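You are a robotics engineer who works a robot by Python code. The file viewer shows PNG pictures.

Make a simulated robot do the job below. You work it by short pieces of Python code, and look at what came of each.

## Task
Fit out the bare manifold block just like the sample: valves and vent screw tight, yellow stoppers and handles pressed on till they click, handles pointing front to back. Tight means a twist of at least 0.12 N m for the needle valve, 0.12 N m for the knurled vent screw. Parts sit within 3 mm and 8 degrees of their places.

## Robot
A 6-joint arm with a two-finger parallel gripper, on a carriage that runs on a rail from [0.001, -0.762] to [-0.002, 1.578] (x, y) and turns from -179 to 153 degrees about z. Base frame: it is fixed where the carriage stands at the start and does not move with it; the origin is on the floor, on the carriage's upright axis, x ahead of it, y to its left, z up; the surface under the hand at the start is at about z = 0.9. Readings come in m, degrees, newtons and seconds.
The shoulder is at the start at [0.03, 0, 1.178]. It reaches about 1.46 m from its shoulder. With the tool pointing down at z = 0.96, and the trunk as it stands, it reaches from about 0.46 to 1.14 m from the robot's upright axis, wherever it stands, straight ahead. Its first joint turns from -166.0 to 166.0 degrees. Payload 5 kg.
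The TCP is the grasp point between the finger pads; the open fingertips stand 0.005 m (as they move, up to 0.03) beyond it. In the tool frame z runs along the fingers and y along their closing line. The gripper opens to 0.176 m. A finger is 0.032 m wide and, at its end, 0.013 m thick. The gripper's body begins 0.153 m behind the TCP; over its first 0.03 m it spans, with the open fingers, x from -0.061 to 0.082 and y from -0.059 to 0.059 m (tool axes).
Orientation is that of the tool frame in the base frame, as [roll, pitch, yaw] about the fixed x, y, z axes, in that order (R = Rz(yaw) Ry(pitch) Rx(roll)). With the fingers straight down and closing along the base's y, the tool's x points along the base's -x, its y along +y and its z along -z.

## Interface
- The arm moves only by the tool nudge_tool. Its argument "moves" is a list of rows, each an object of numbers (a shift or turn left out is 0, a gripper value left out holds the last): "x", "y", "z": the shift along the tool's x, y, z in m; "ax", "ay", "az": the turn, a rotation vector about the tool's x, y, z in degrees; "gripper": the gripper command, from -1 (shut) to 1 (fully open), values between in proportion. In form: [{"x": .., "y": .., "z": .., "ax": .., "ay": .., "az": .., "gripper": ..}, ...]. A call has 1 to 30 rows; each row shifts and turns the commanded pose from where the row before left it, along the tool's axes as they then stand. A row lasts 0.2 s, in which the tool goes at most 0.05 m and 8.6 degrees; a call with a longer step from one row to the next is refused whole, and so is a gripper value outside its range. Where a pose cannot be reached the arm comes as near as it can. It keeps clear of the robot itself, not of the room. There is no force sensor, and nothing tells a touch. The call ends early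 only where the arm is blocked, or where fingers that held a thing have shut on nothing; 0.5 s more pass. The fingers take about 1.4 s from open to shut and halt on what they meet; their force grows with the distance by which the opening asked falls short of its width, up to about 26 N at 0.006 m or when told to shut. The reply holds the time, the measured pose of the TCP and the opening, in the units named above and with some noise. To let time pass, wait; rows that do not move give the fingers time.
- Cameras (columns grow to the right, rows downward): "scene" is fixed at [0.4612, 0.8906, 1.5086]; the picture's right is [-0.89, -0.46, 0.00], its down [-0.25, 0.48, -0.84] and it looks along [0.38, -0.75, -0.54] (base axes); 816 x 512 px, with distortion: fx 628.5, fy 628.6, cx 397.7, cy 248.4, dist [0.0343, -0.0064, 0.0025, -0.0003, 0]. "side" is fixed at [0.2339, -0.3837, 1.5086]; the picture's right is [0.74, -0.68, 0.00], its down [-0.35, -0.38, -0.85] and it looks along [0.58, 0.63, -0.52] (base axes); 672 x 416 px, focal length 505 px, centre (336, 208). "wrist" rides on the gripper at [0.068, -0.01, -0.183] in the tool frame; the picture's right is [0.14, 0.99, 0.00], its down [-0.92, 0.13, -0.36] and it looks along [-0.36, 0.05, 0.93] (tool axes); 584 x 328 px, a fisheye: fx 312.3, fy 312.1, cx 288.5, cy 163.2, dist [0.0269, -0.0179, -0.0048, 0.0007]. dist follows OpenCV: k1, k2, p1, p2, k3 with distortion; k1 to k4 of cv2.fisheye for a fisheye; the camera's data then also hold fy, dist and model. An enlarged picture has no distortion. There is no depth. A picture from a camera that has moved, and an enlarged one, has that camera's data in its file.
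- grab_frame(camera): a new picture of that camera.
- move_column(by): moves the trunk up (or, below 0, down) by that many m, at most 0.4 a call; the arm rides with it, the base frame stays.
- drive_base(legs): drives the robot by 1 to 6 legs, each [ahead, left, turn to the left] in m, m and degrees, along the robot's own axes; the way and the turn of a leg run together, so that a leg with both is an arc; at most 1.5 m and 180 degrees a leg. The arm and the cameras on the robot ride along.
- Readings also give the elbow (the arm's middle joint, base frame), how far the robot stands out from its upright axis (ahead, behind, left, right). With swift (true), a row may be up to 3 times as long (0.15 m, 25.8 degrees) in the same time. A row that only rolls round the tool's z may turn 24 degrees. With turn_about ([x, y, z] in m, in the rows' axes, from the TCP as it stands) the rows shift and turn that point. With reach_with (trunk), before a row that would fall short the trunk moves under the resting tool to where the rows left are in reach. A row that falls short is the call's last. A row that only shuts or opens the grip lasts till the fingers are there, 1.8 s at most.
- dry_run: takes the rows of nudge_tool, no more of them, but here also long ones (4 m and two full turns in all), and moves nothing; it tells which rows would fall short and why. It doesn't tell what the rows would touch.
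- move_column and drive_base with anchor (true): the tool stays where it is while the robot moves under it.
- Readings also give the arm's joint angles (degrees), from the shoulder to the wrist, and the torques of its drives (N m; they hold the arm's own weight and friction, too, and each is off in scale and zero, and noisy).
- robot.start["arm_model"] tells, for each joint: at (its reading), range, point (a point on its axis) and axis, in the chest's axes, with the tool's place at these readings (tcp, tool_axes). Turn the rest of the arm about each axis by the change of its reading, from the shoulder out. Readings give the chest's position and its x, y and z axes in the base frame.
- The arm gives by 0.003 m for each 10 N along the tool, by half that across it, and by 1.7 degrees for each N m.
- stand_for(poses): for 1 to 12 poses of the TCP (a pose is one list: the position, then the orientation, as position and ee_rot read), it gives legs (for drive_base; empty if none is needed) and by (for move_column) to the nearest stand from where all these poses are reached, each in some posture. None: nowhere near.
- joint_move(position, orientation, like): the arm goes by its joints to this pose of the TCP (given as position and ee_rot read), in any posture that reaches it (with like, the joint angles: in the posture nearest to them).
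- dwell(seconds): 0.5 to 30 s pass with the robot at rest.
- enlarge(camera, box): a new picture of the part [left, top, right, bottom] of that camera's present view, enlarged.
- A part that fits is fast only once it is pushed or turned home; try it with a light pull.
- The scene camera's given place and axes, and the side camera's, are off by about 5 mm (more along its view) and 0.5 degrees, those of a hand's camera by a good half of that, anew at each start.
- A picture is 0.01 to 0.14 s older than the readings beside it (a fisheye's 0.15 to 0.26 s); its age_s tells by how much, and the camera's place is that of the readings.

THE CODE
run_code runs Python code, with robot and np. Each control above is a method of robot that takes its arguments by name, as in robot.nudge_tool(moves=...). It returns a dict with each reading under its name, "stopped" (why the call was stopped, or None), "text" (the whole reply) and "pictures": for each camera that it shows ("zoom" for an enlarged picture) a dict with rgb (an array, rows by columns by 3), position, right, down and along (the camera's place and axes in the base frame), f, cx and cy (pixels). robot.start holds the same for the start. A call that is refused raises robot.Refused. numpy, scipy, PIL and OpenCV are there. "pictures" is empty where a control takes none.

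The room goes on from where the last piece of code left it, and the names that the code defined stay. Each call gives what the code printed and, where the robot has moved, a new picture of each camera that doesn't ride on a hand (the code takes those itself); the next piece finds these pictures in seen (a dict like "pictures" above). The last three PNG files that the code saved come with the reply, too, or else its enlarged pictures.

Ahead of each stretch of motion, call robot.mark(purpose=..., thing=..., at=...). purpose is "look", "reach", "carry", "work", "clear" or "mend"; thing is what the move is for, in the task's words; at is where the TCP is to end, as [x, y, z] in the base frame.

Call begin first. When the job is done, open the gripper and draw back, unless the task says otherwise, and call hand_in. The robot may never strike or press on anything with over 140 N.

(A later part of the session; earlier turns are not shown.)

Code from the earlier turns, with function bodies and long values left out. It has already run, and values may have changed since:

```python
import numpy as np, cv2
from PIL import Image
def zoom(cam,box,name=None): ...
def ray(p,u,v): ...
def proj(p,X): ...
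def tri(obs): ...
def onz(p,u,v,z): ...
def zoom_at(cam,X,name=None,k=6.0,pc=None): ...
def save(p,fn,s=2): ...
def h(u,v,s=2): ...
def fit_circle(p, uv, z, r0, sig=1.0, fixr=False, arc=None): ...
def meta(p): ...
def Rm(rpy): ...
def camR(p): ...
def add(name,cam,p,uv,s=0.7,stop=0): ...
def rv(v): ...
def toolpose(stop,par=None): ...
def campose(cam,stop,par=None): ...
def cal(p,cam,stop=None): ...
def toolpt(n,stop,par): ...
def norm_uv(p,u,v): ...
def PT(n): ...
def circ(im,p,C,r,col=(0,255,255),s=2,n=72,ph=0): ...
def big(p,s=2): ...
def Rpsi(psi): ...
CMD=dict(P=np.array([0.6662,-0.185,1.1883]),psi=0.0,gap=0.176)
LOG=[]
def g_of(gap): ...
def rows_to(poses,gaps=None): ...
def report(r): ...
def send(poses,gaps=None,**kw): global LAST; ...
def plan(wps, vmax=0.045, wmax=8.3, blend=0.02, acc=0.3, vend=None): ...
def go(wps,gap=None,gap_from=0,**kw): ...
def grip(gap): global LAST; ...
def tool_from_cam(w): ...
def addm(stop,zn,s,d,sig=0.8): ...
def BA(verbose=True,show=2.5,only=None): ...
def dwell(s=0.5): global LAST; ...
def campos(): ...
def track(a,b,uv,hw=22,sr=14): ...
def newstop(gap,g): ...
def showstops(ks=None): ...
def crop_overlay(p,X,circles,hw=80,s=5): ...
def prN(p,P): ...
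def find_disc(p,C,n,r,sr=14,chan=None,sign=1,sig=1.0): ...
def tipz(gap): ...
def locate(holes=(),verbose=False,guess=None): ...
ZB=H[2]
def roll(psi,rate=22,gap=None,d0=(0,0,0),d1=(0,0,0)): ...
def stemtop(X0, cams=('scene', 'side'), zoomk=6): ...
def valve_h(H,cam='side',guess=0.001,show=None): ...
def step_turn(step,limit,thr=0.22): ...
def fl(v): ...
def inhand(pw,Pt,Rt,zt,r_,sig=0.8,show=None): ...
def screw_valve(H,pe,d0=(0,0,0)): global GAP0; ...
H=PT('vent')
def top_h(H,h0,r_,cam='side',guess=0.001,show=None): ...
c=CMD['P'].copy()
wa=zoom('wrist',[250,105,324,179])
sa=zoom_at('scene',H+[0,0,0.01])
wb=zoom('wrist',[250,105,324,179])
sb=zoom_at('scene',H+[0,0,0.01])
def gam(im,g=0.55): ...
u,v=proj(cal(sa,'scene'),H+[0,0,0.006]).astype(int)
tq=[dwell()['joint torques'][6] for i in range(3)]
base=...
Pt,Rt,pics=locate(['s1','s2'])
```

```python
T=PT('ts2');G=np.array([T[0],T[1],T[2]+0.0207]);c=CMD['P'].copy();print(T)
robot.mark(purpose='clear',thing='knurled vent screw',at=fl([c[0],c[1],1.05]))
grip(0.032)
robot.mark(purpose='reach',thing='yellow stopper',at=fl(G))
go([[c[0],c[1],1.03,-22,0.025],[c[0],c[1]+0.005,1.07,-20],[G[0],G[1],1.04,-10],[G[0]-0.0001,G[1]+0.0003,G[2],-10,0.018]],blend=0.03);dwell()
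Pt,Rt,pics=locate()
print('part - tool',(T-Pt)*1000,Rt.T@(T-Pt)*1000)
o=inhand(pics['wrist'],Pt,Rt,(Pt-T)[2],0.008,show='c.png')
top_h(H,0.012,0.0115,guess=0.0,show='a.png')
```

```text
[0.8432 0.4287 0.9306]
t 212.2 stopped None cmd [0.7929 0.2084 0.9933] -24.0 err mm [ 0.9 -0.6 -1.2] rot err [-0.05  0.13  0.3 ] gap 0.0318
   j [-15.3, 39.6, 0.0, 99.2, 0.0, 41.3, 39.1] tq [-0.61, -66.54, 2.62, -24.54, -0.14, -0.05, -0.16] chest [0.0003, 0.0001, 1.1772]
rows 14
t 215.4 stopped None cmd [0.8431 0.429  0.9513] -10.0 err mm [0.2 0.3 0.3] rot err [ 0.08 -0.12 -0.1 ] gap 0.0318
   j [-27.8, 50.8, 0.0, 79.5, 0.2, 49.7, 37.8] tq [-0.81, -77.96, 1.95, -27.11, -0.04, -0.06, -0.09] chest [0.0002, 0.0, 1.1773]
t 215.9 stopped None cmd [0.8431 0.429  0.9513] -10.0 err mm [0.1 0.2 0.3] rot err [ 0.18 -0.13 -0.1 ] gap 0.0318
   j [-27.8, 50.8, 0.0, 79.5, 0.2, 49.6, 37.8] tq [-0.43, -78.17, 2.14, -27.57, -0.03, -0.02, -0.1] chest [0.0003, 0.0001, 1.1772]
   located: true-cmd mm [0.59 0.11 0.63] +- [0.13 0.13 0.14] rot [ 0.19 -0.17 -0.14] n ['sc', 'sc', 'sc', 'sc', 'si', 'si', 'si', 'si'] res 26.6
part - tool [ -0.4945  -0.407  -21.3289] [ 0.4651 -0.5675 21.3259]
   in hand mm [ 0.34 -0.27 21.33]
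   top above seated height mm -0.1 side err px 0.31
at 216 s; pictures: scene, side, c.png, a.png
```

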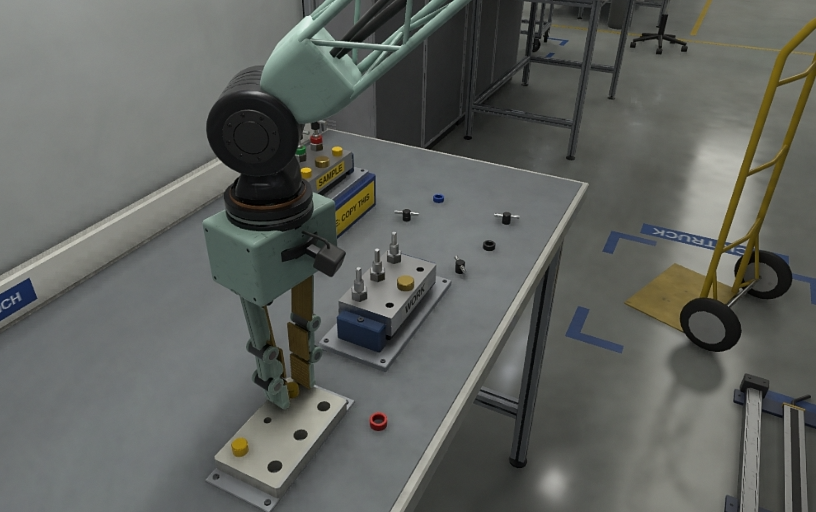

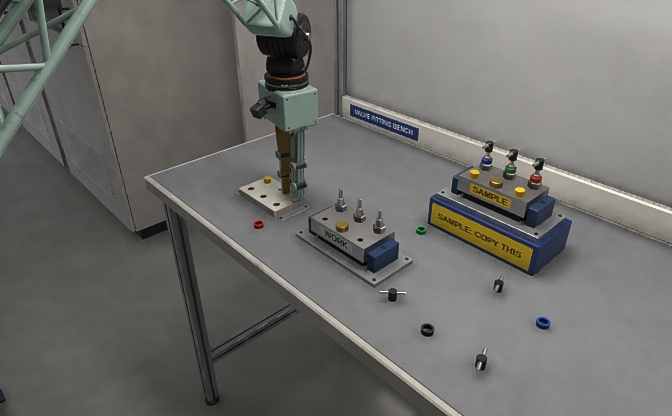

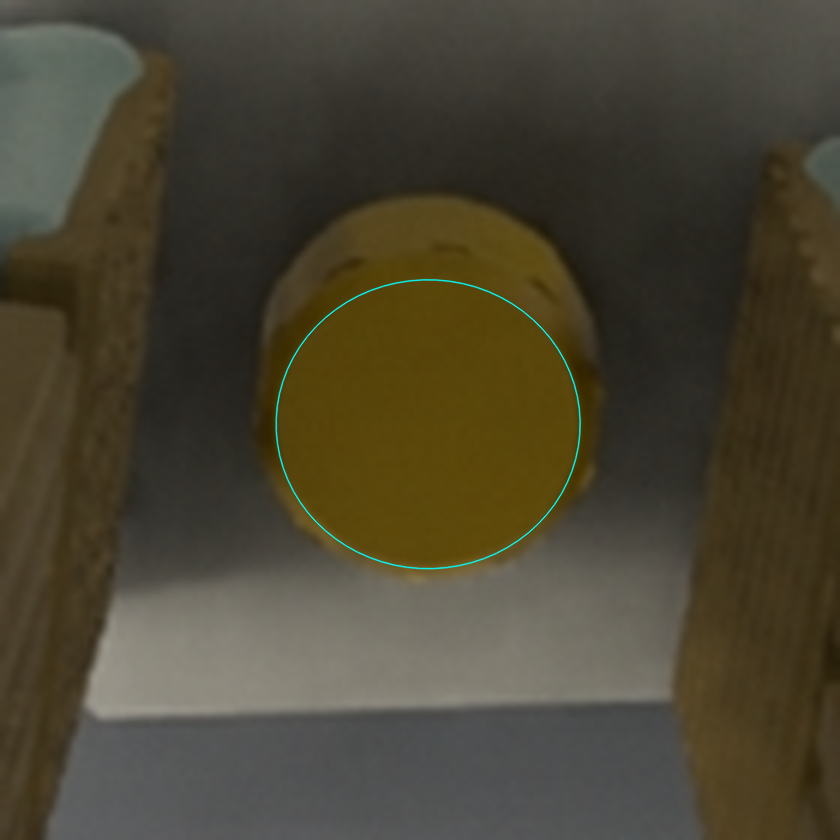

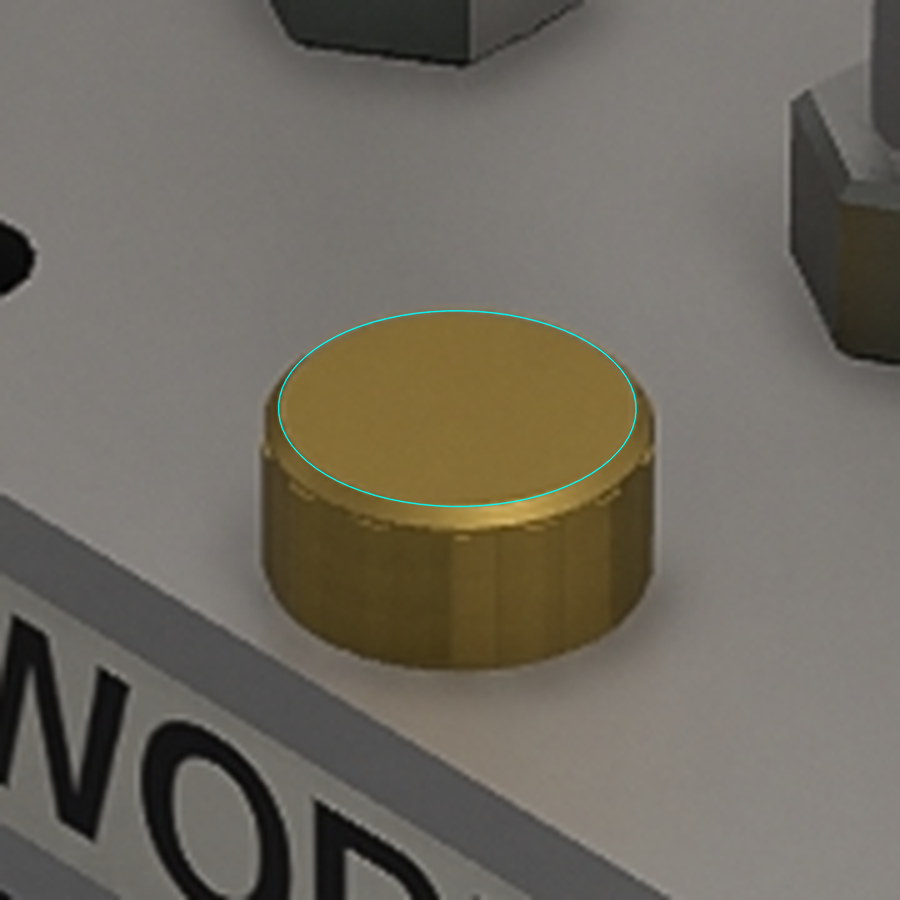

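```python
grip(0.0)
H=PT('s2');c=CMD['P'].copy();print(H)
robot.mark(purpose='carry',thing='yellow stopper',at=fl([H[0],H[1],ZB+0.0333]))
go([[c[0],c[1],c[2]+0.025,-10,0.02],[c[0],c[1],1.06,-10],[H[0],H[1],1.06,-10],[H[0],H[1],1.03,-10,0.025],[H[0],H[1],ZB+0.05,-10,0.01]],blend=0.03);dwell()
Pt,Rt,pics=locate(['s1'])
o=inhand(pics['wrist'],Pt,Rt,0.0213,0.008,show='b.png')
tip=Pt+Rt@[o[0],0,0.0333+0.012];e=tip-H;print('tip-hole',e*1000)
cs=[(tip,0.0055),(H,0.00595)]
Image.fromarray(np.hstack([crop_overlay(cal(zoom_at(cm,tip),cm),tip+[0,0,0.004],cs,70,5) for cm in('scene','side')])).save('a.png')
```

```text
t 216.6 stopped None cmd [0.8431 0.429  0.9513] -10.0 err mm [0.1 0.3 0.3] rot err [ 0.08 -0.12 -0.1 ] gap 0.0179
   j [-27.8, 50.8, 0.0, 79.5, 0.2, 49.6, 37.8] tq [-0.43, -78.24, 1.54, -27.56, -0.09, -0.07, -0.08] chest [0.0003, 0.0001, 1.1772]
[0.7927 0.1591 0.9605]
rows 14
t 219.9 stopped None cmd [0.7927 0.1591 1.0105] -10.0 err mm [-0.5  0.8 -0. ] rot err [-0.08  0.12 -0.2 ] gap 0.0179
   j [-11.9, 37.8, 0.0, 100.5, 0.0, 41.8, 22.0] tq [-1.16, -65.59, 1.47, -24.41, 0.0, -0.06, -0.17] chest [0.0004, 0.0001, 1.1772]
t 220.4 stopped None cmd [0.7927 0.1591 1.0105] -10.0 err mm [-0.6  0.9  0.4] rot err [ 0.02  0.1  -0.2 ] gap 0.0179
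   j [-11.9, 37.7, 0.0, 100.5, 0.0, 41.8, 22.0] tq [-0.69, -64.29, 1.69, -24.96, 0.0, 0.06, -0.15] chest [0.0003, 0.0001, 1.1772]
   located: true-cmd mm [-0.18  1.48 -0.25] +- [0.1  0.09 0.1 ] rot [ 0.02  0.06 -0.16] n ['sc', 'sc', 'sc', 'sc', 'si', 'si', 'si', 'si', 'wr'] res 0.7
   in hand mm [-0.22 -0.09 21.3 ]
tip-hole [-0.0161  1.454   4.4807]
at 220 s; pictures: scene, side, b.png, a.png
```

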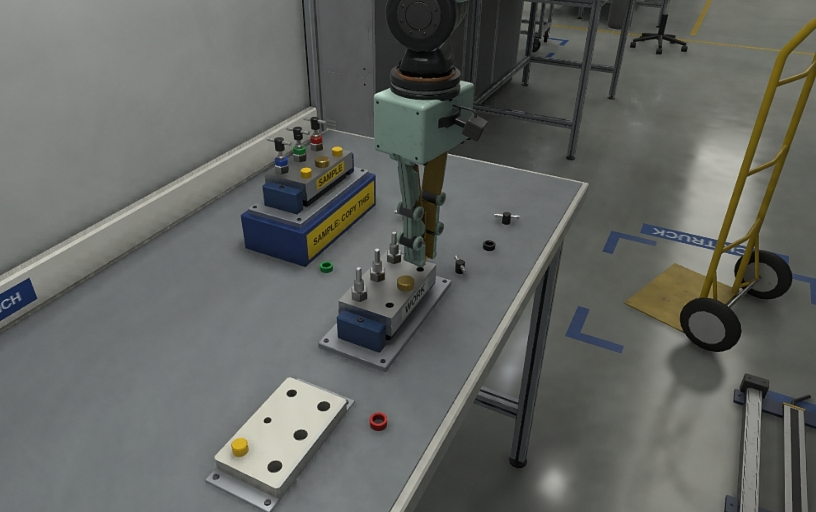

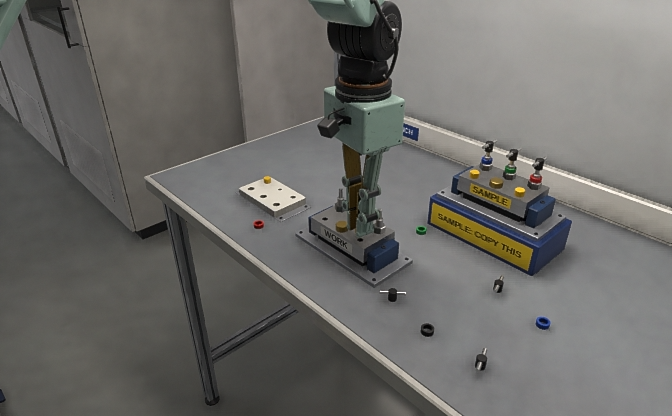

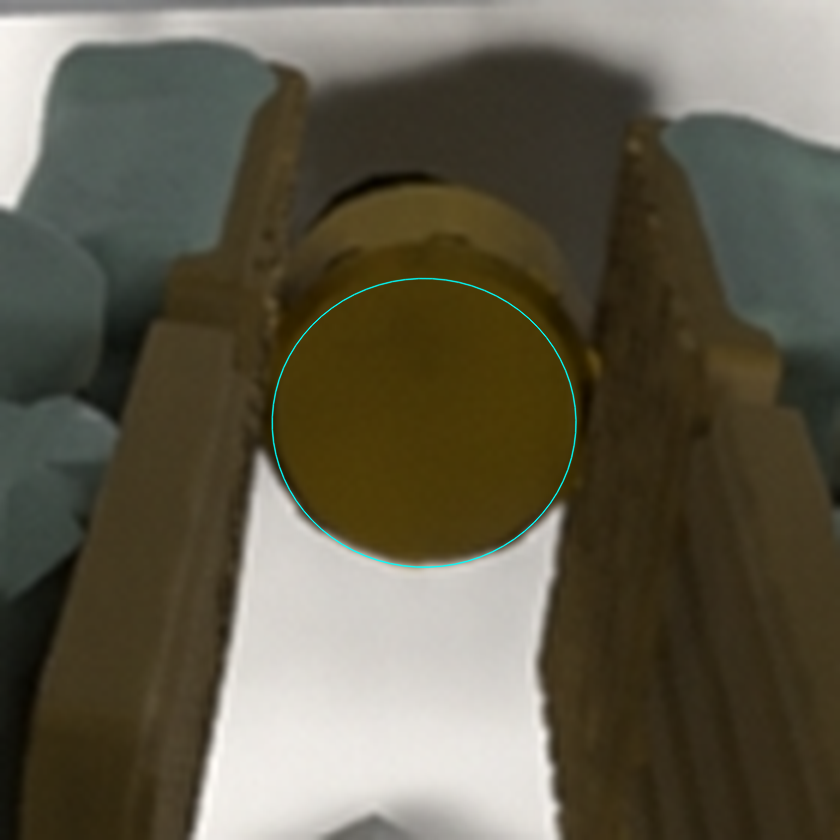

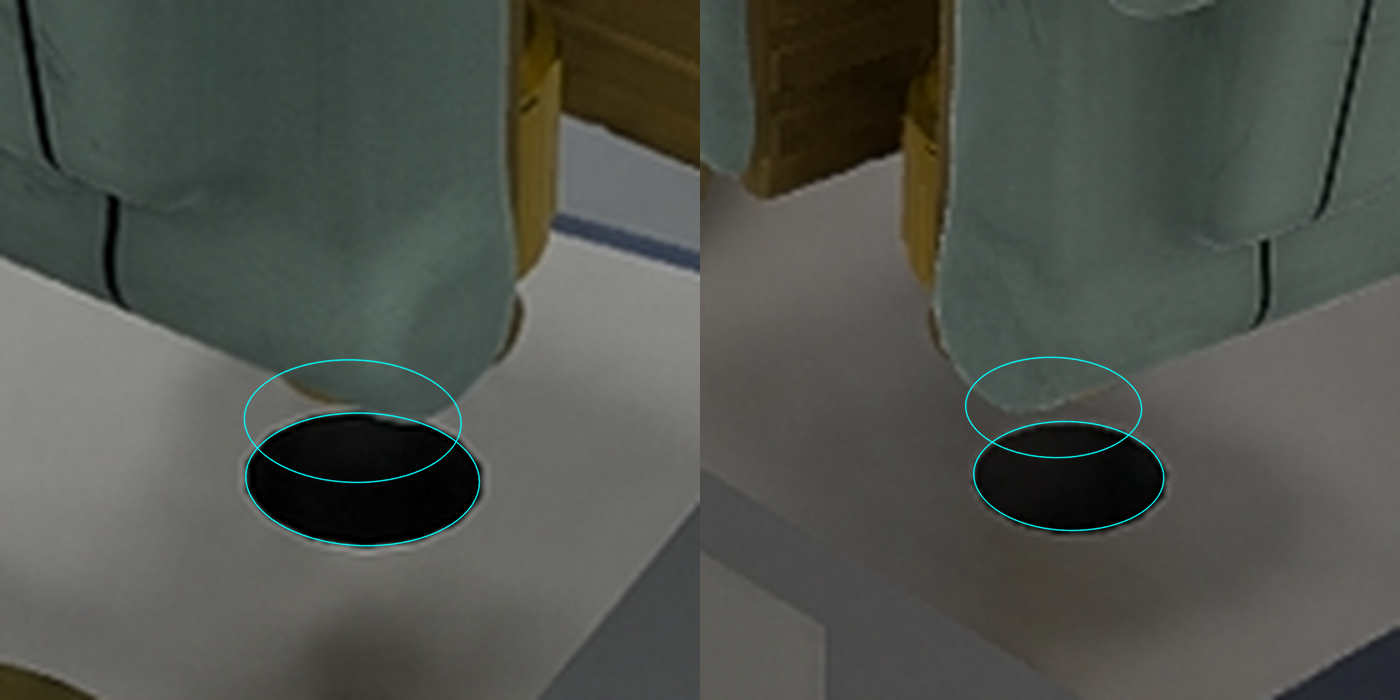

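```python
ZSS=ZB+0.0333
c=CMD['P']+[0.0004,-0.0013,0]
robot.mark(purpose='work',thing='yellow stopper',at=fl([H[0],H[1],ZSS]))
w0=zoom('wrist',[250,105,324,179])
go([[c[0],c[1],c[2]-0.003,-10,0.003],[c[0],c[1],ZSS+0.004,-10,0.004],[c[0],c[1],ZSS-0.004,-10,0.003]],blend=0.001);dwell()
Pt,Rt,pics=locate(['s1'])
tip=Pt+Rt@[0.0003,0,0.041];print('tip-hole',(tip-H)*1000,'above seat',(Pt[2]-ZSS)*1000)
w1=zoom('wrist',[250,105,324,179]);save(gam(np.hstack([w0['rgb'],w1['rgb']])),'b.png',1.3)
cs=[(H+[0,0,0.011],0.009),(H,0.009)]
Image.fromarray(gam(np.hstack([crop_overlay(cal(zoom_at(cm,H),cm),H+[0,0,0.006],cs,70,5) for cm in('scene','side')]))).save('a.png')
```

```text
rows 7
t 222.0 stopped None cmd [0.7931 0.1578 0.9898] -10.0 err mm [-0.4  1.4  3.6] rot err [-0.1   0.02 -0.2 ] gap 0.0179
   j [-11.8, 38.8, 0.0, 101.0, -0.1, 40.2, 21.9] tq [0.84, -58.44, 1.86, -22.13, -0.1, -0.55, -0.16] chest [0.0, 0.0003, 1.1773]
t 222.5 stopped None cmd [0.7931 0.1578 0.9898] -10.0 err mm [-0.4  1.3  3.6] rot err [0.02 0.1  0.1 ] gap 0.0179
   j [-11.7, 38.8, 0.0, 101.0, 0.2, 40.3, 21.6] tq [0.65, -57.43, 1.54, -21.24, -0.53, -0.6, -0.07] chest [-0.0001, 0.0001, 1.1773]
   located: true-cmd mm [0.07 1.18 3.66] +- [0.12 0.14 0.1 ] rot [0.02 0.04 0.06] n ['sc', 'sc', 'sc', 'sc', 'si', 'si', 'si', 'si'] res 0.8
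tip-hole [ 0.1491 -0.0571 -8.0104] above seat -0.3391979148401614
at 223 s; pictures: scene, side, b.png, a.png
```

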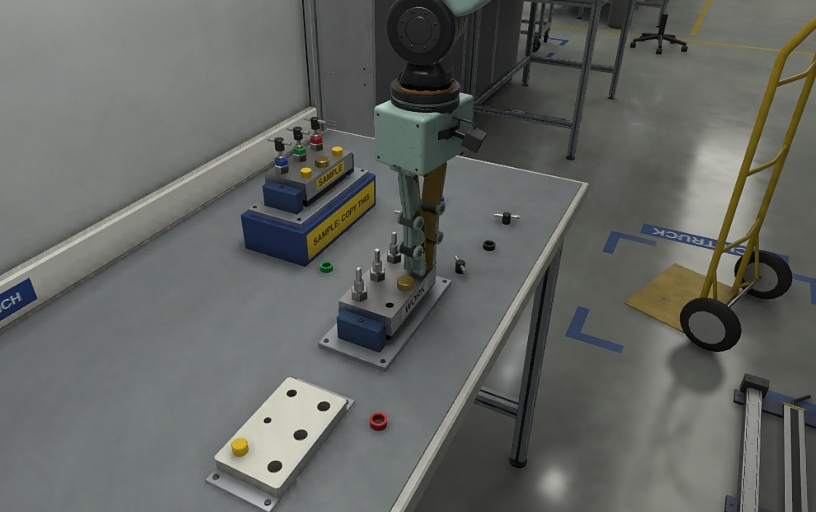

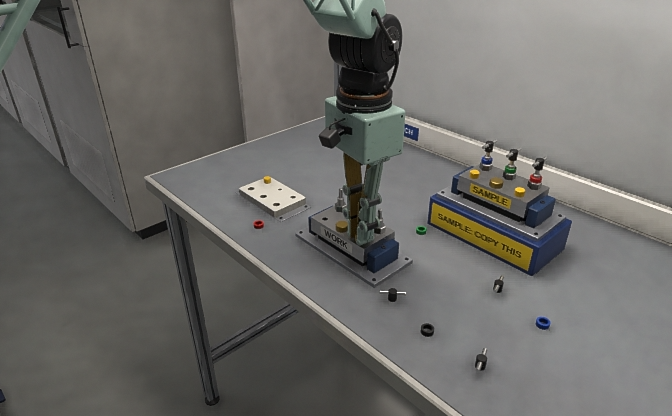

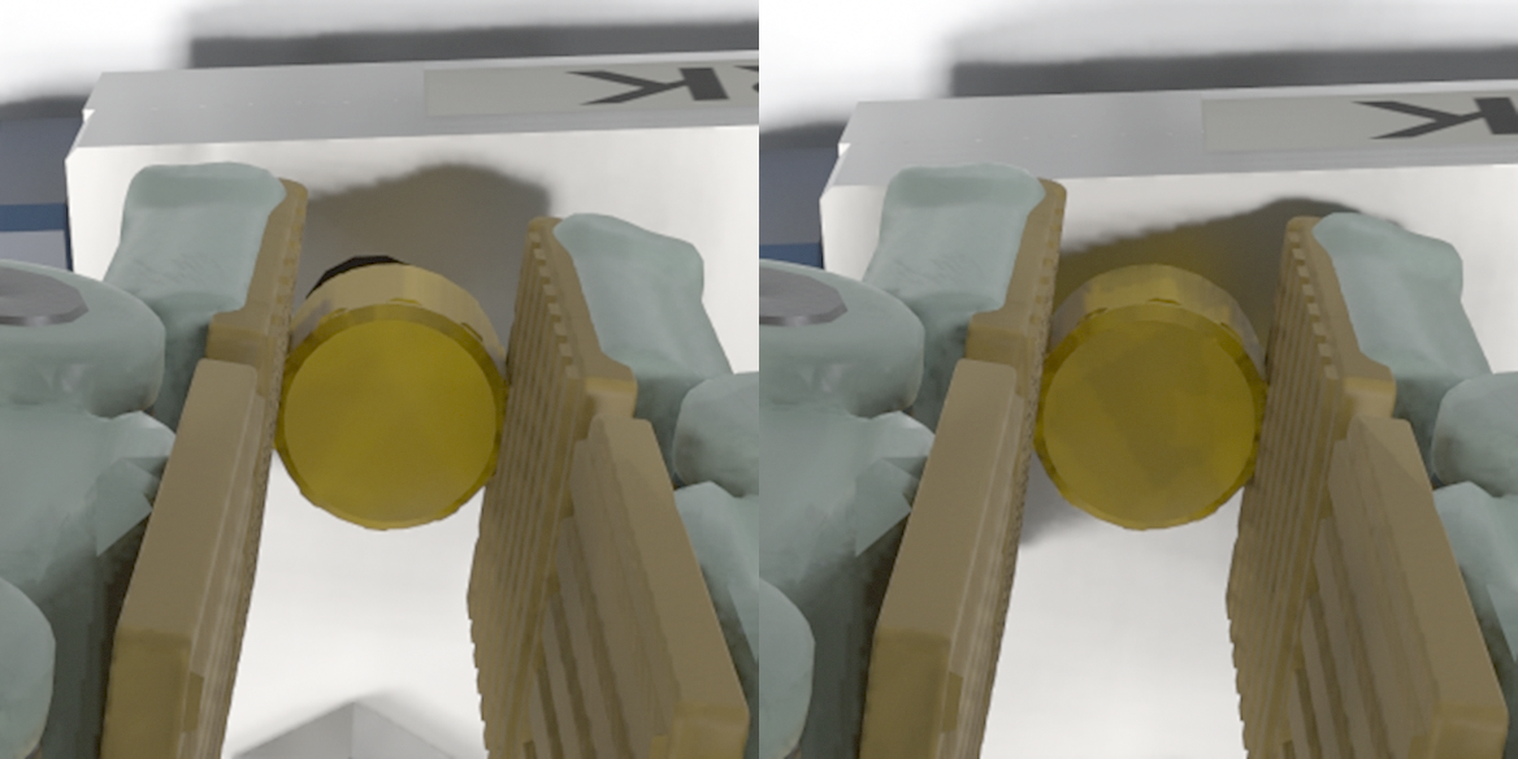

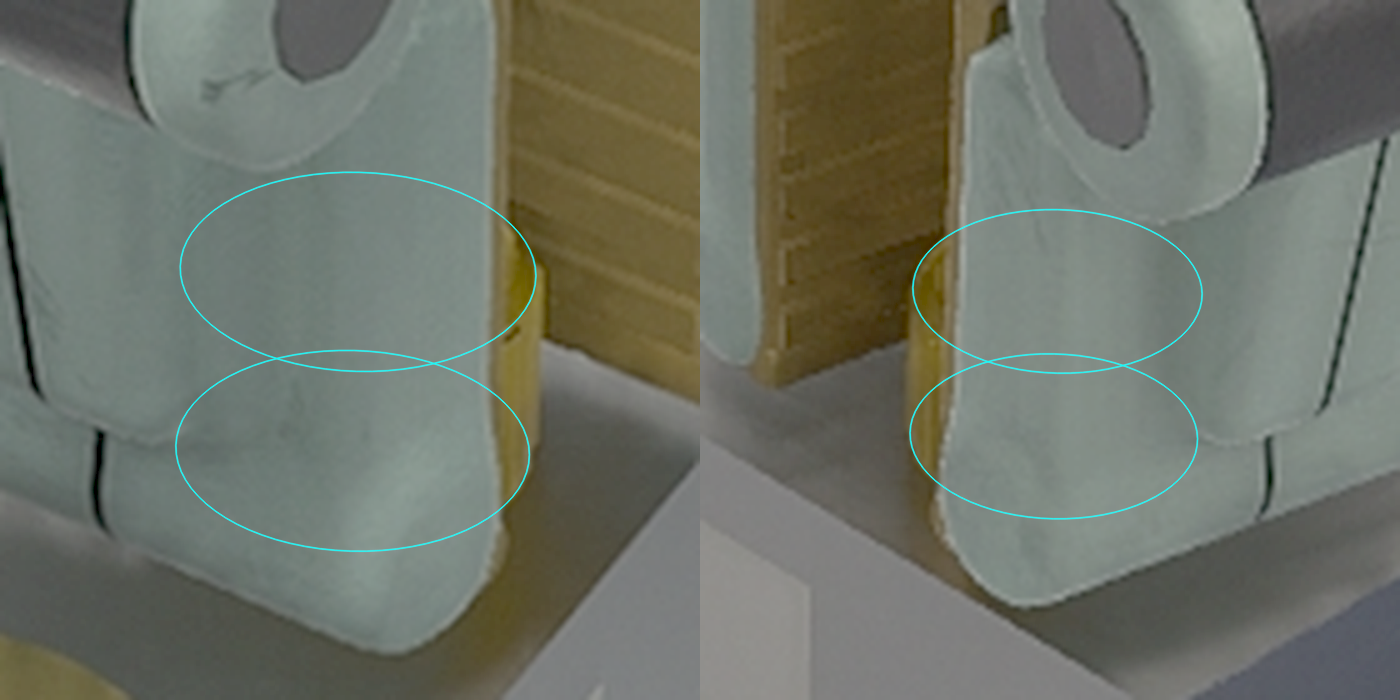

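```python
go([[c[0],c[1]+0.0004,ZSS-0.0063,-10,0.002]])
Pt,Rt,pics=locate(['s1']);print('above seat',(Pt[2]-ZSS)*1000)
go([[c[0],c[1]+0.0004,ZSS+0.0015,-10,0.003]]);dwell()
Pt,Rt,pics=locate(['s1']);print('above seat',(Pt[2]-ZSS)*1000)
w1=zoom('wrist',[250,105,324,179]);save(gam(np.hstack([w0['rgb'],w1['rgb']])),'b.png',1.3)
Image.fromarray(gam(np.hstack([crop_overlay(cal(zoom_at(cm,H),cm),H+[0,0,0.006],cs,70,5) for cm in('scene','side')]))).save('a.png')
```

```text
rows 2
t 223.1 stopped None cmd [0.7931 0.1582 0.9875] -10.0 err mm [-0.3  1.   5.9] rot err [-0.06  0.21  0.  ] gap 0.0179
   j [-11.8, 38.9, 0.0, 100.8, 0.0, 40.5, 21.8] tq [-0.62, -51.62, 1.7, -19.23, -0.1, -1.5, -0.14] chest [-0.0016, 0.0001, 1.1779]
   located: true-cmd mm [0.25 0.83 5.92] +- [0.12 0.14 0.11] rot [-0.06  0.17 -0.01] n ['sc', 'sc', 'sc', 'sc', 'si', 'si', 'si', 'si'] res 1.2
above seat -0.3806594554527365
rows 3
t 223.9 stopped None cmd [0.7931 0.1582 0.9953] -10.0 err mm [-0.3  1.  -1.9] rot err [-0.06  0.21  0.  ] gap 0.0179
   j [-11.8, 38.8, 0.0, 100.8, 0.0, 40.6, 21.8] tq [-1.3, -68.4, 1.66, -28.27, 0.03, -1.09, -0.01] chest [0.001, -0.0009, 1.1776]
t 224.4 stopped None cmd [0.7931 0.1582 0.9953] -10.0 err mm [-0.3  1.  -1.9] rot err [-0.06  0.21  0.  ] gap 0.0179
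   j [-11.8, 38.8, 0.0, 100.9, 0.0, 40.5, 21.8] tq [-0.85, -67.16, 2.35, -28.0, 0.13, -0.89, -0.08] chest [0.001, -0.0009, 1.1778]
   located: true-cmd mm [ 0.2   0.89 -1.78] +- [0.12 0.14 0.1 ] rot [-0.03  0.17 -0.02] n ['sc', 'sc', 'sc', 'sc', 'si', 'si', 'si', 'si'] res 0.6
above seat -0.27950437728019306
at 224 s; pictures: scene, side, b.png, a.png
```

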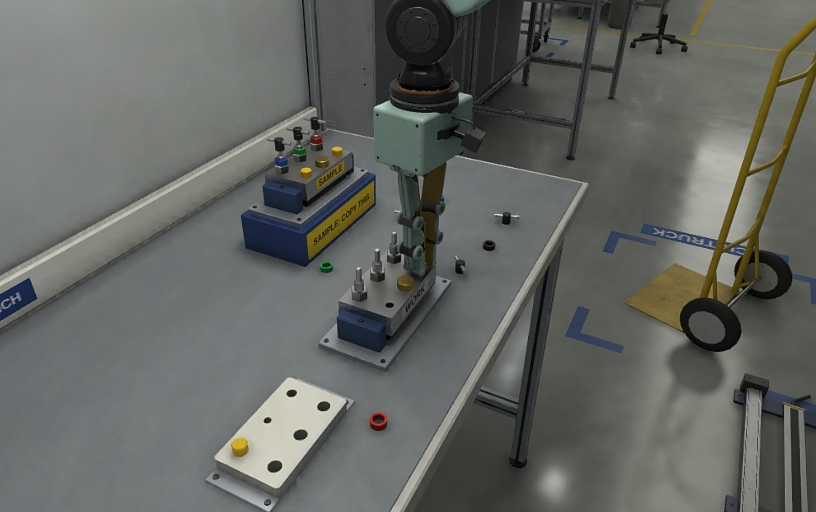

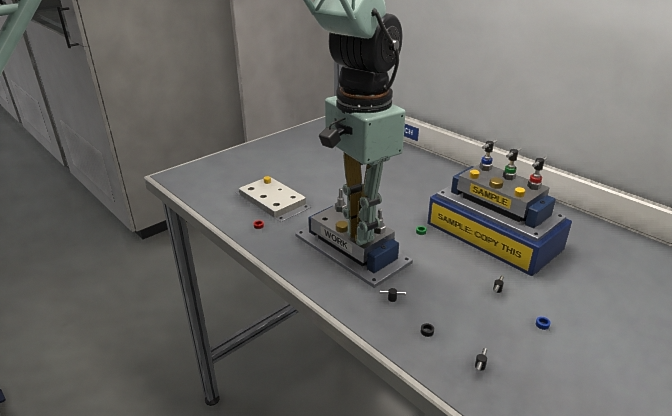

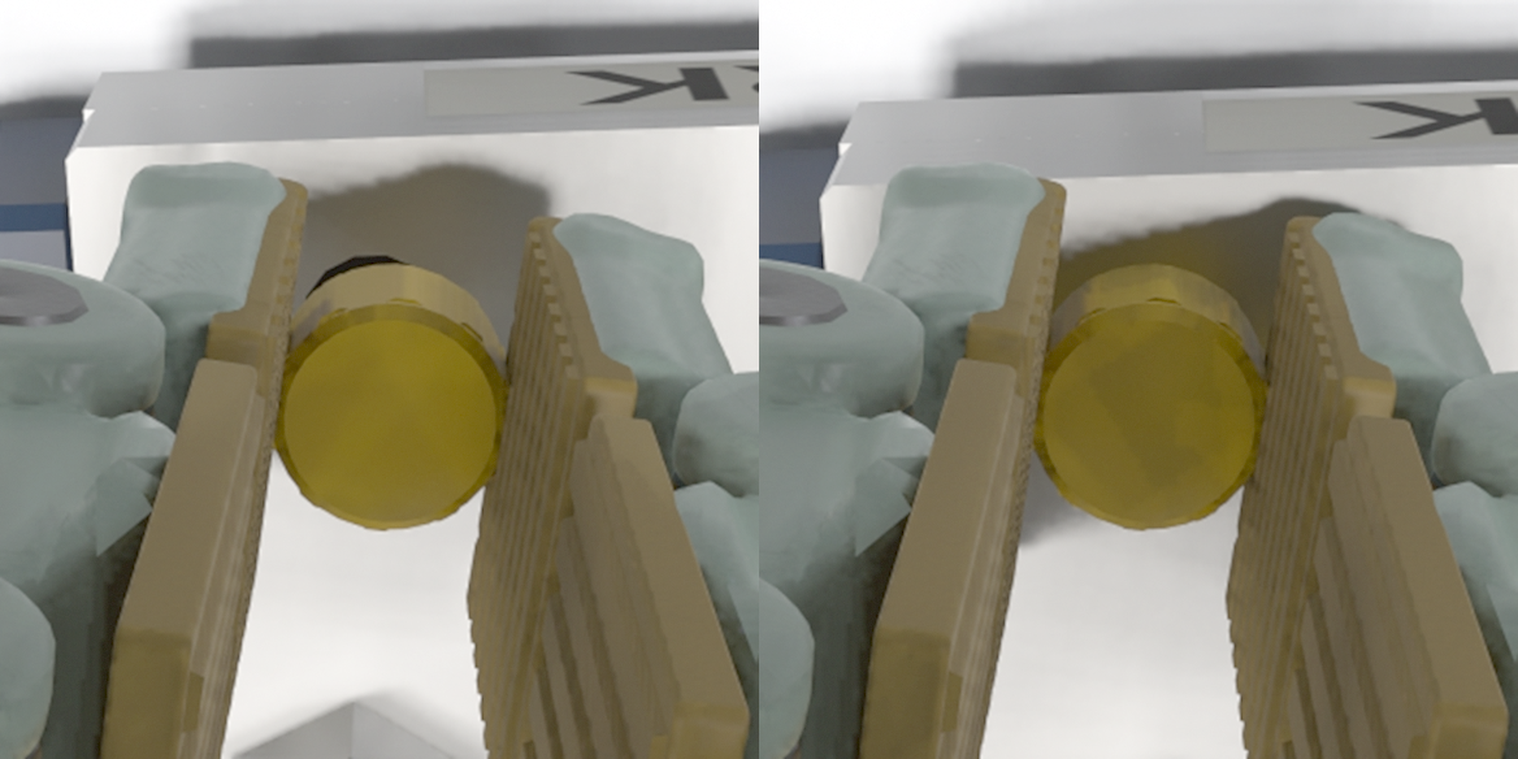

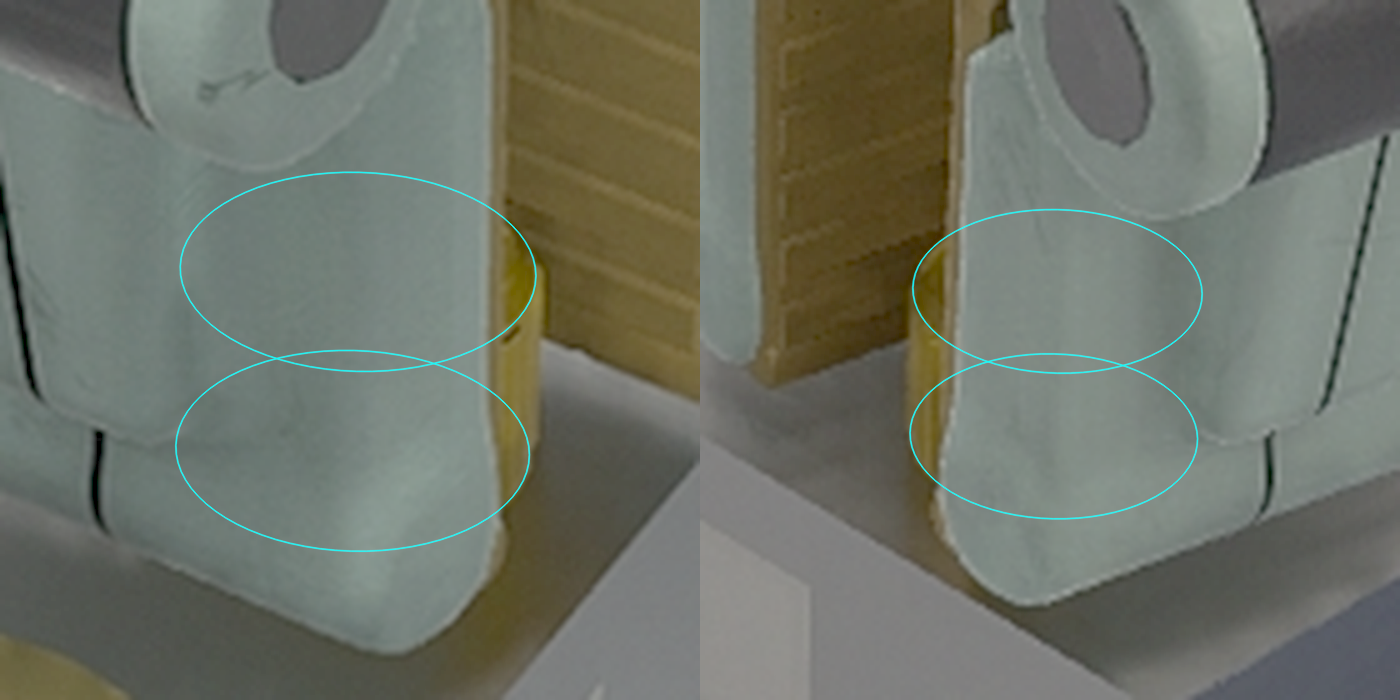

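```python
T=PT('ts1');G=np.array([T[0],T[1],T[2]+0.0207]);c=CMD['P'].copy();print(T)
robot.mark(purpose='clear',thing='yellow stopper',at=fl([c[0],c[1],1.05]))
grip(0.032)
robot.mark(purpose='reach',thing='yellow stopper',at=fl(G))
go([[c[0],c[1],1.03,-10,0.025],[c[0],c[1]+0.005,1.07,-10],[G[0],G[1],1.04,-10],[G[0]-0.0003,G[1]+0.0002,G[2],-10,0.018]],blend=0.03);dwell()
Pt,Rt,pics=locate()
print('part - tool',(T-Pt)*1000,Rt.T@(T-Pt)*1000)
zt=(Pt-T)[2]
o=inhand(pics['wrist'],Pt,Rt,zt+0.001,0.009,show='c.png')
top_h(H,0.012,0.008,guess=0.0,show='a.png');top_h(H,0.012,0.008,cam='scene',guess=0.0)
```

```text
[0.843  0.5289 0.9306]
t 225.2 stopped None cmd [0.7931 0.1582 0.9953] -10.0 err mm [ 1.3  1.  -0.3] rot err [-0.06  0.21  0.  ] gap 0.0316
   j [-11.8, 38.8, 0.0, 100.7, 0.0, 40.7, 21.9] tq [-0.89, -65.76, 1.94, -24.0, 0.0, -0.13, -0.14] chest [0.001, -0.0009, 1.1778]
rows 17
t 229.1 stopped None cmd [0.8427 0.5291 0.9513] -10.0 err mm [-1.   0.6 -0.6] rot err [-0.06  0.21  0.  ] gap 0.0316
   j [-33.1, 55.0, 0.0, 69.7, 0.1, 55.6, 43.1] tq [-0.72, -83.61, 1.69, -29.01, -0.16, 0.07, -0.09] chest [0.001, -0.0008, 1.1778]
t 229.6 stopped None cmd [0.8427 0.5291 0.9513] -10.0 err mm [-1.   0.6 -0.3] rot err [-0.06  0.21  0.  ] gap 0.0316
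   j [-33.1, 54.9, 0.0, 69.7, 0.1, 55.5, 43.1] tq [-0.38, -82.54, 1.96, -28.97, -0.1, -0.06, -0.14] chest [0.001, -0.0009, 1.1778]
   located: true-cmd mm [-1.21  0.12  0.04] +- [0.12 0.12 0.13] rot [-0.06  0.18 -0.02] n ['sc', 'sc', 'sc', 'sc', 'si', 'si', 'si', 'si'] res 0.7
part - tool [  1.513   -0.3161 -20.7409] [-1.6047 -0.0158 20.7365]
   in hand mm [-1.57 -0.03 21.74]
   top above seated height mm -0.05 side err px 0.21
   top above seated height mm 0.05 side err px 0.32
at 230 s; pictures: scene, side, c.png, a.png
```

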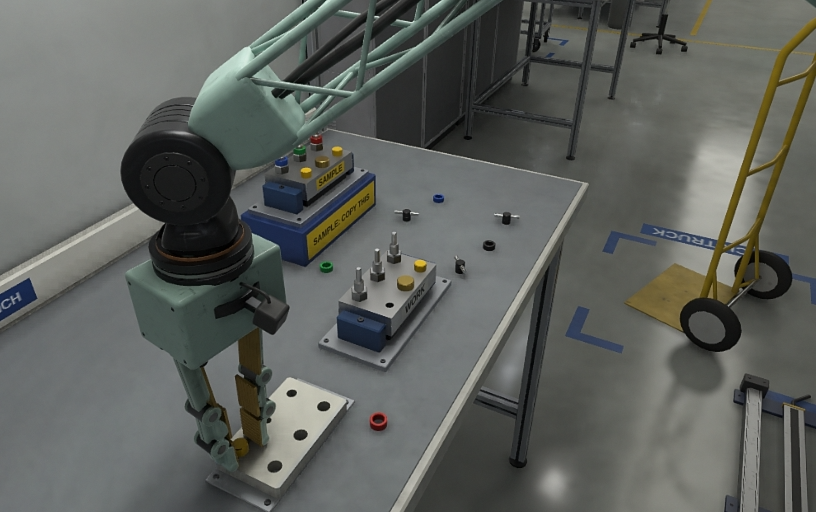

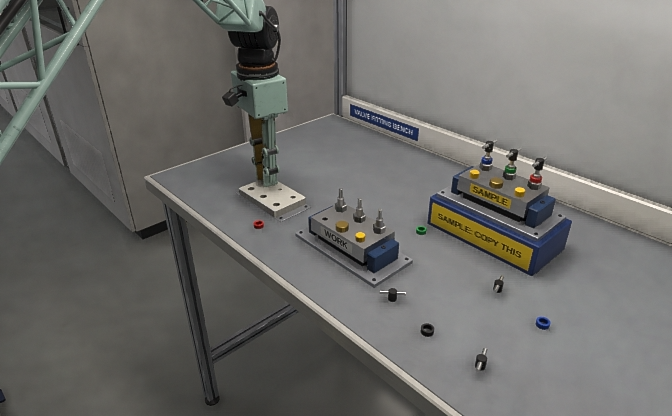

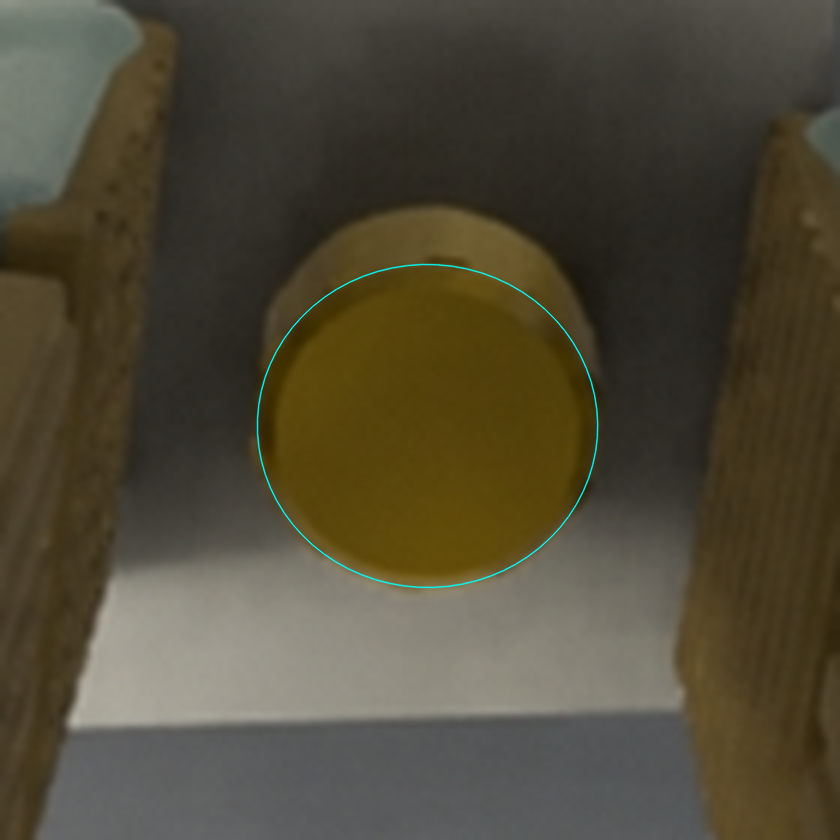

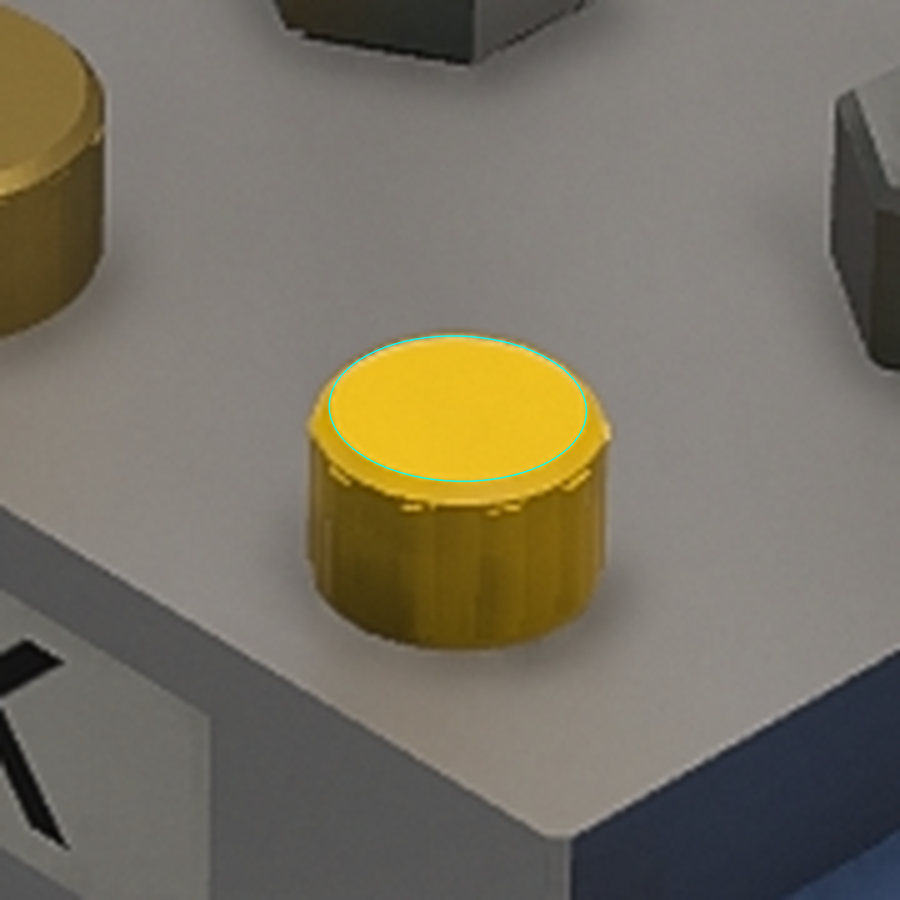

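```python
grip(0.0)
H=PT('s1');c=CMD['P'].copy();D=H-Rpsi(-10)@[-0.0016,0,0]+[0.0002,-0.0007,0]
ZSS=ZB+0.0324
robot.mark(purpose='carry',thing='yellow stopper',at=fl([D[0],D[1],ZSS]))
go([[c[0],c[1],c[2]+0.02,-10,0.02],[c[0],c[1],1.05,-10],[D[0],D[1],1.05,-10],[D[0],D[1],1.025,-10,0.025],[D[0],D[1],ZSS+0.012,-10,0.01]],blend=0.03);dwell()
Pt,Rt,pics=locate()
o=inhand(pics['wrist'],Pt,Rt,0.0217,0.009,show='b.png')
tip=Pt+Rt@[o[0],0,0.0327+0.008];e=tip-H;print('tip-hole',e*1000)
```

```text
t 230.1 stopped None cmd [0.8427 0.5291 0.9513] -10.0 err mm [-1.   0.6 -0.3] rot err [-0.06  0.21  0.  ] gap 0.0179
   j [-33.1, 54.9, 0.0, 69.7, 0.1, 55.5, 43.1] tq [-0.78, -82.21, 1.79, -29.17, -0.05, -0.02, -0.19] chest [0.001, -0.0009, 1.1778]
rows 13
t 233.2 stopped None cmd [0.7911 0.2586 1.0049] -10.0 err mm [ 0.  -1.2 -0.8] rot err [-0.06  0.21  0.1 ] gap 0.0179
   j [-18.7, 39.8, 0.0, 97.0, 0.0, 43.5, 28.7] tq [-0.59, -66.84, 1.92, -25.17, -0.01, -0.04, -0.18] chest [0.0009, -0.001, 1.1779]
t 233.7 stopped None cmd [0.7911 0.2586 1.0049] -10.0 err mm [ 0.  -1.1 -0.8] rot err [-0.06  0.21  0.1 ] gap 0.0179
   j [-18.7, 39.8, 0.0, 97.0, 0.0, 43.5, 28.7] tq [-0.54, -67.46, 1.7, -25.52, 0.01, 0.01, -0.12] chest [0.001, -0.0009, 1.1778]
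   located: true-cmd mm [ 0.59 -1.03 -0.94] +- [0.12 0.14 0.11] rot [-0.01  0.15  0.04] n ['sc', 'sc', 'sc', 'sc', 'si', 'si', 'si', 'si'] res 0.7
   in hand mm [-1.5  -0.06 21.7 ]
tip-hole [ 0.5888 -1.7208  2.7594]
at 234 s; pictures: scene, side, b.png
```

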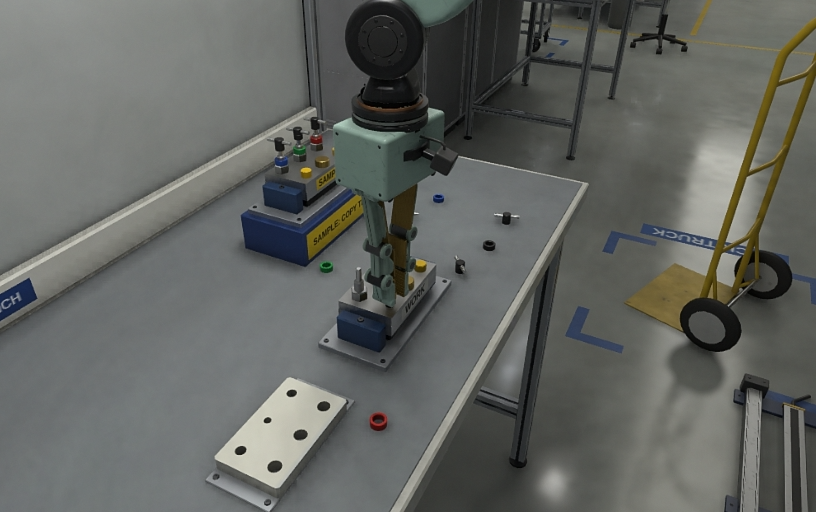

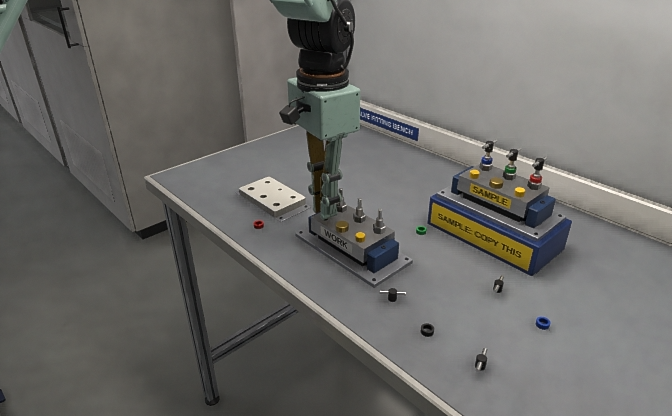

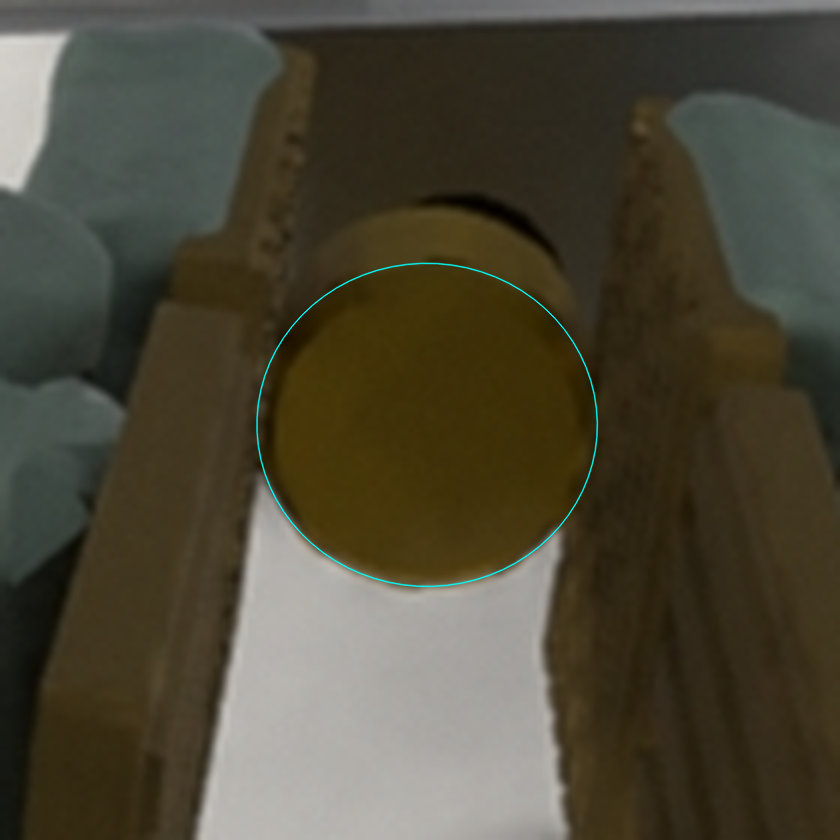

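```python
c=CMD['P']+[-0.0006,0.0016,0]
robot.mark(purpose='work',thing='yellow stopper',at=fl([D[0],D[1],ZSS]))
go([[c[0],c[1],c[2]-0.0008,-10,0.002],[c[0],c[1],ZSS+0.004,-10,0.003],[c[0],c[1],ZSS-0.001,-10,0.003]],blend=0.0007)
Pt,Rt,pics=locate();print('above seat',(Pt[2]-ZSS)*1000)
assert Pt[2]-ZSS<0.004
go([[c[0],c[1],ZSS-0.0058,-10,0.003]])
Pt,Rt,pics=locate();print('above seat',(Pt[2]-ZSS)*1000)
assert Pt[2]-ZSS<0.0008
go([[c[0],c[1],ZSS+0.002,-10,0.003]]);dwell()
Pt,Rt,pics=locate();print('above seat',(Pt[2]-ZSS)*1000)
o=inhand(pics['wrist'],Pt,Rt,0.0217,0.009,show='b.png')
```

```text
rows 6
t 235.0 stopped None cmd [0.7905 0.2602 0.9919] -10.0 err mm [ 0.8 -0.3  1.7] rot err [-0.08  0.12  0.  ] gap 0.0179
   j [-18.8, 40.4, 0.0, 97.3, 0.0, 42.5, 28.9] tq [-0.77, -63.18, 1.62, -23.52, -0.1, -0.43, -0.1] chest [0.0008, -0.001, 1.1779]
   located: true-cmd mm [ 0.33 -0.43  2.15] +- [0.11 0.13 0.1 ] rot [-0.07  0.09 -0.03] n ['sc', 'sc', 'sc', 'sc', 'si', 'si', 'si', 'si'] res 0.5
above seat 1.1549836467477093
rows 2
t 235.6 stopped None cmd [0.7905 0.2602 0.9871] -10.0 err mm [ 1.5 -0.2  6.4] rot err [-0.16  0.23  0.  ] gap 0.0179
   j [-18.9, 40.5, 0.0, 97.1, -0.1, 42.6, 29.1] tq [-2.28, -53.38, 1.76, -19.73, 0.68, -1.86, -0.41] chest [-0.0006, -0.001, 1.178]
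   located: true-cmd mm [ 1.16 -0.1   5.29] +- [1.61 1.93 1.41] rot [-0.18  0.23 -0.02] n ['si', 'si', 'si', 'si'] res 0.7
above seat -0.5147772603684153
rows 3
t 236.5 stopped None cmd [0.7905 0.2602 0.9949] -10.0 err mm [ 1.5 -0.2 -1.4] rot err [-0.16  0.23  0.  ] gap 0.0179
   j [-18.9, 40.5, 0.0, 97.2, -0.1, 42.7, 29.0] tq [-2.95, -71.07, 1.77, -28.24, 0.59, -0.78, -0.04] chest [-0.0, 0.0003, 1.1776]
t 237.0 stopped None cmd [0.7905 0.2602 0.9949] -10.0 err mm [ 1.5 -0.2 -1.4] rot err [-0.26  0.25  0.  ] gap 0.0179
   j [-18.9, 40.5, 0.0, 97.2, -0.2, 42.7, 29.1] tq [-3.12, -70.15, 2.01, -28.15, 0.7, -0.91, -0.06] chest [-0.0001, 0.0002, 1.1777]
   located: true-cmd mm [ 0.49 -0.68 -1.91] +- [0.12 0.14 0.1 ] rot [-0.22  0.18 -0.03] n ['sc', 'sc', 'sc', 'sc', 'si', 'si', 'si', 'si'] res 0.7
above seat 0.08686987011030656
   in hand mm [-1.59 -0.1  21.7 ]
at 237 s; pictures: scene, side, b.png
```

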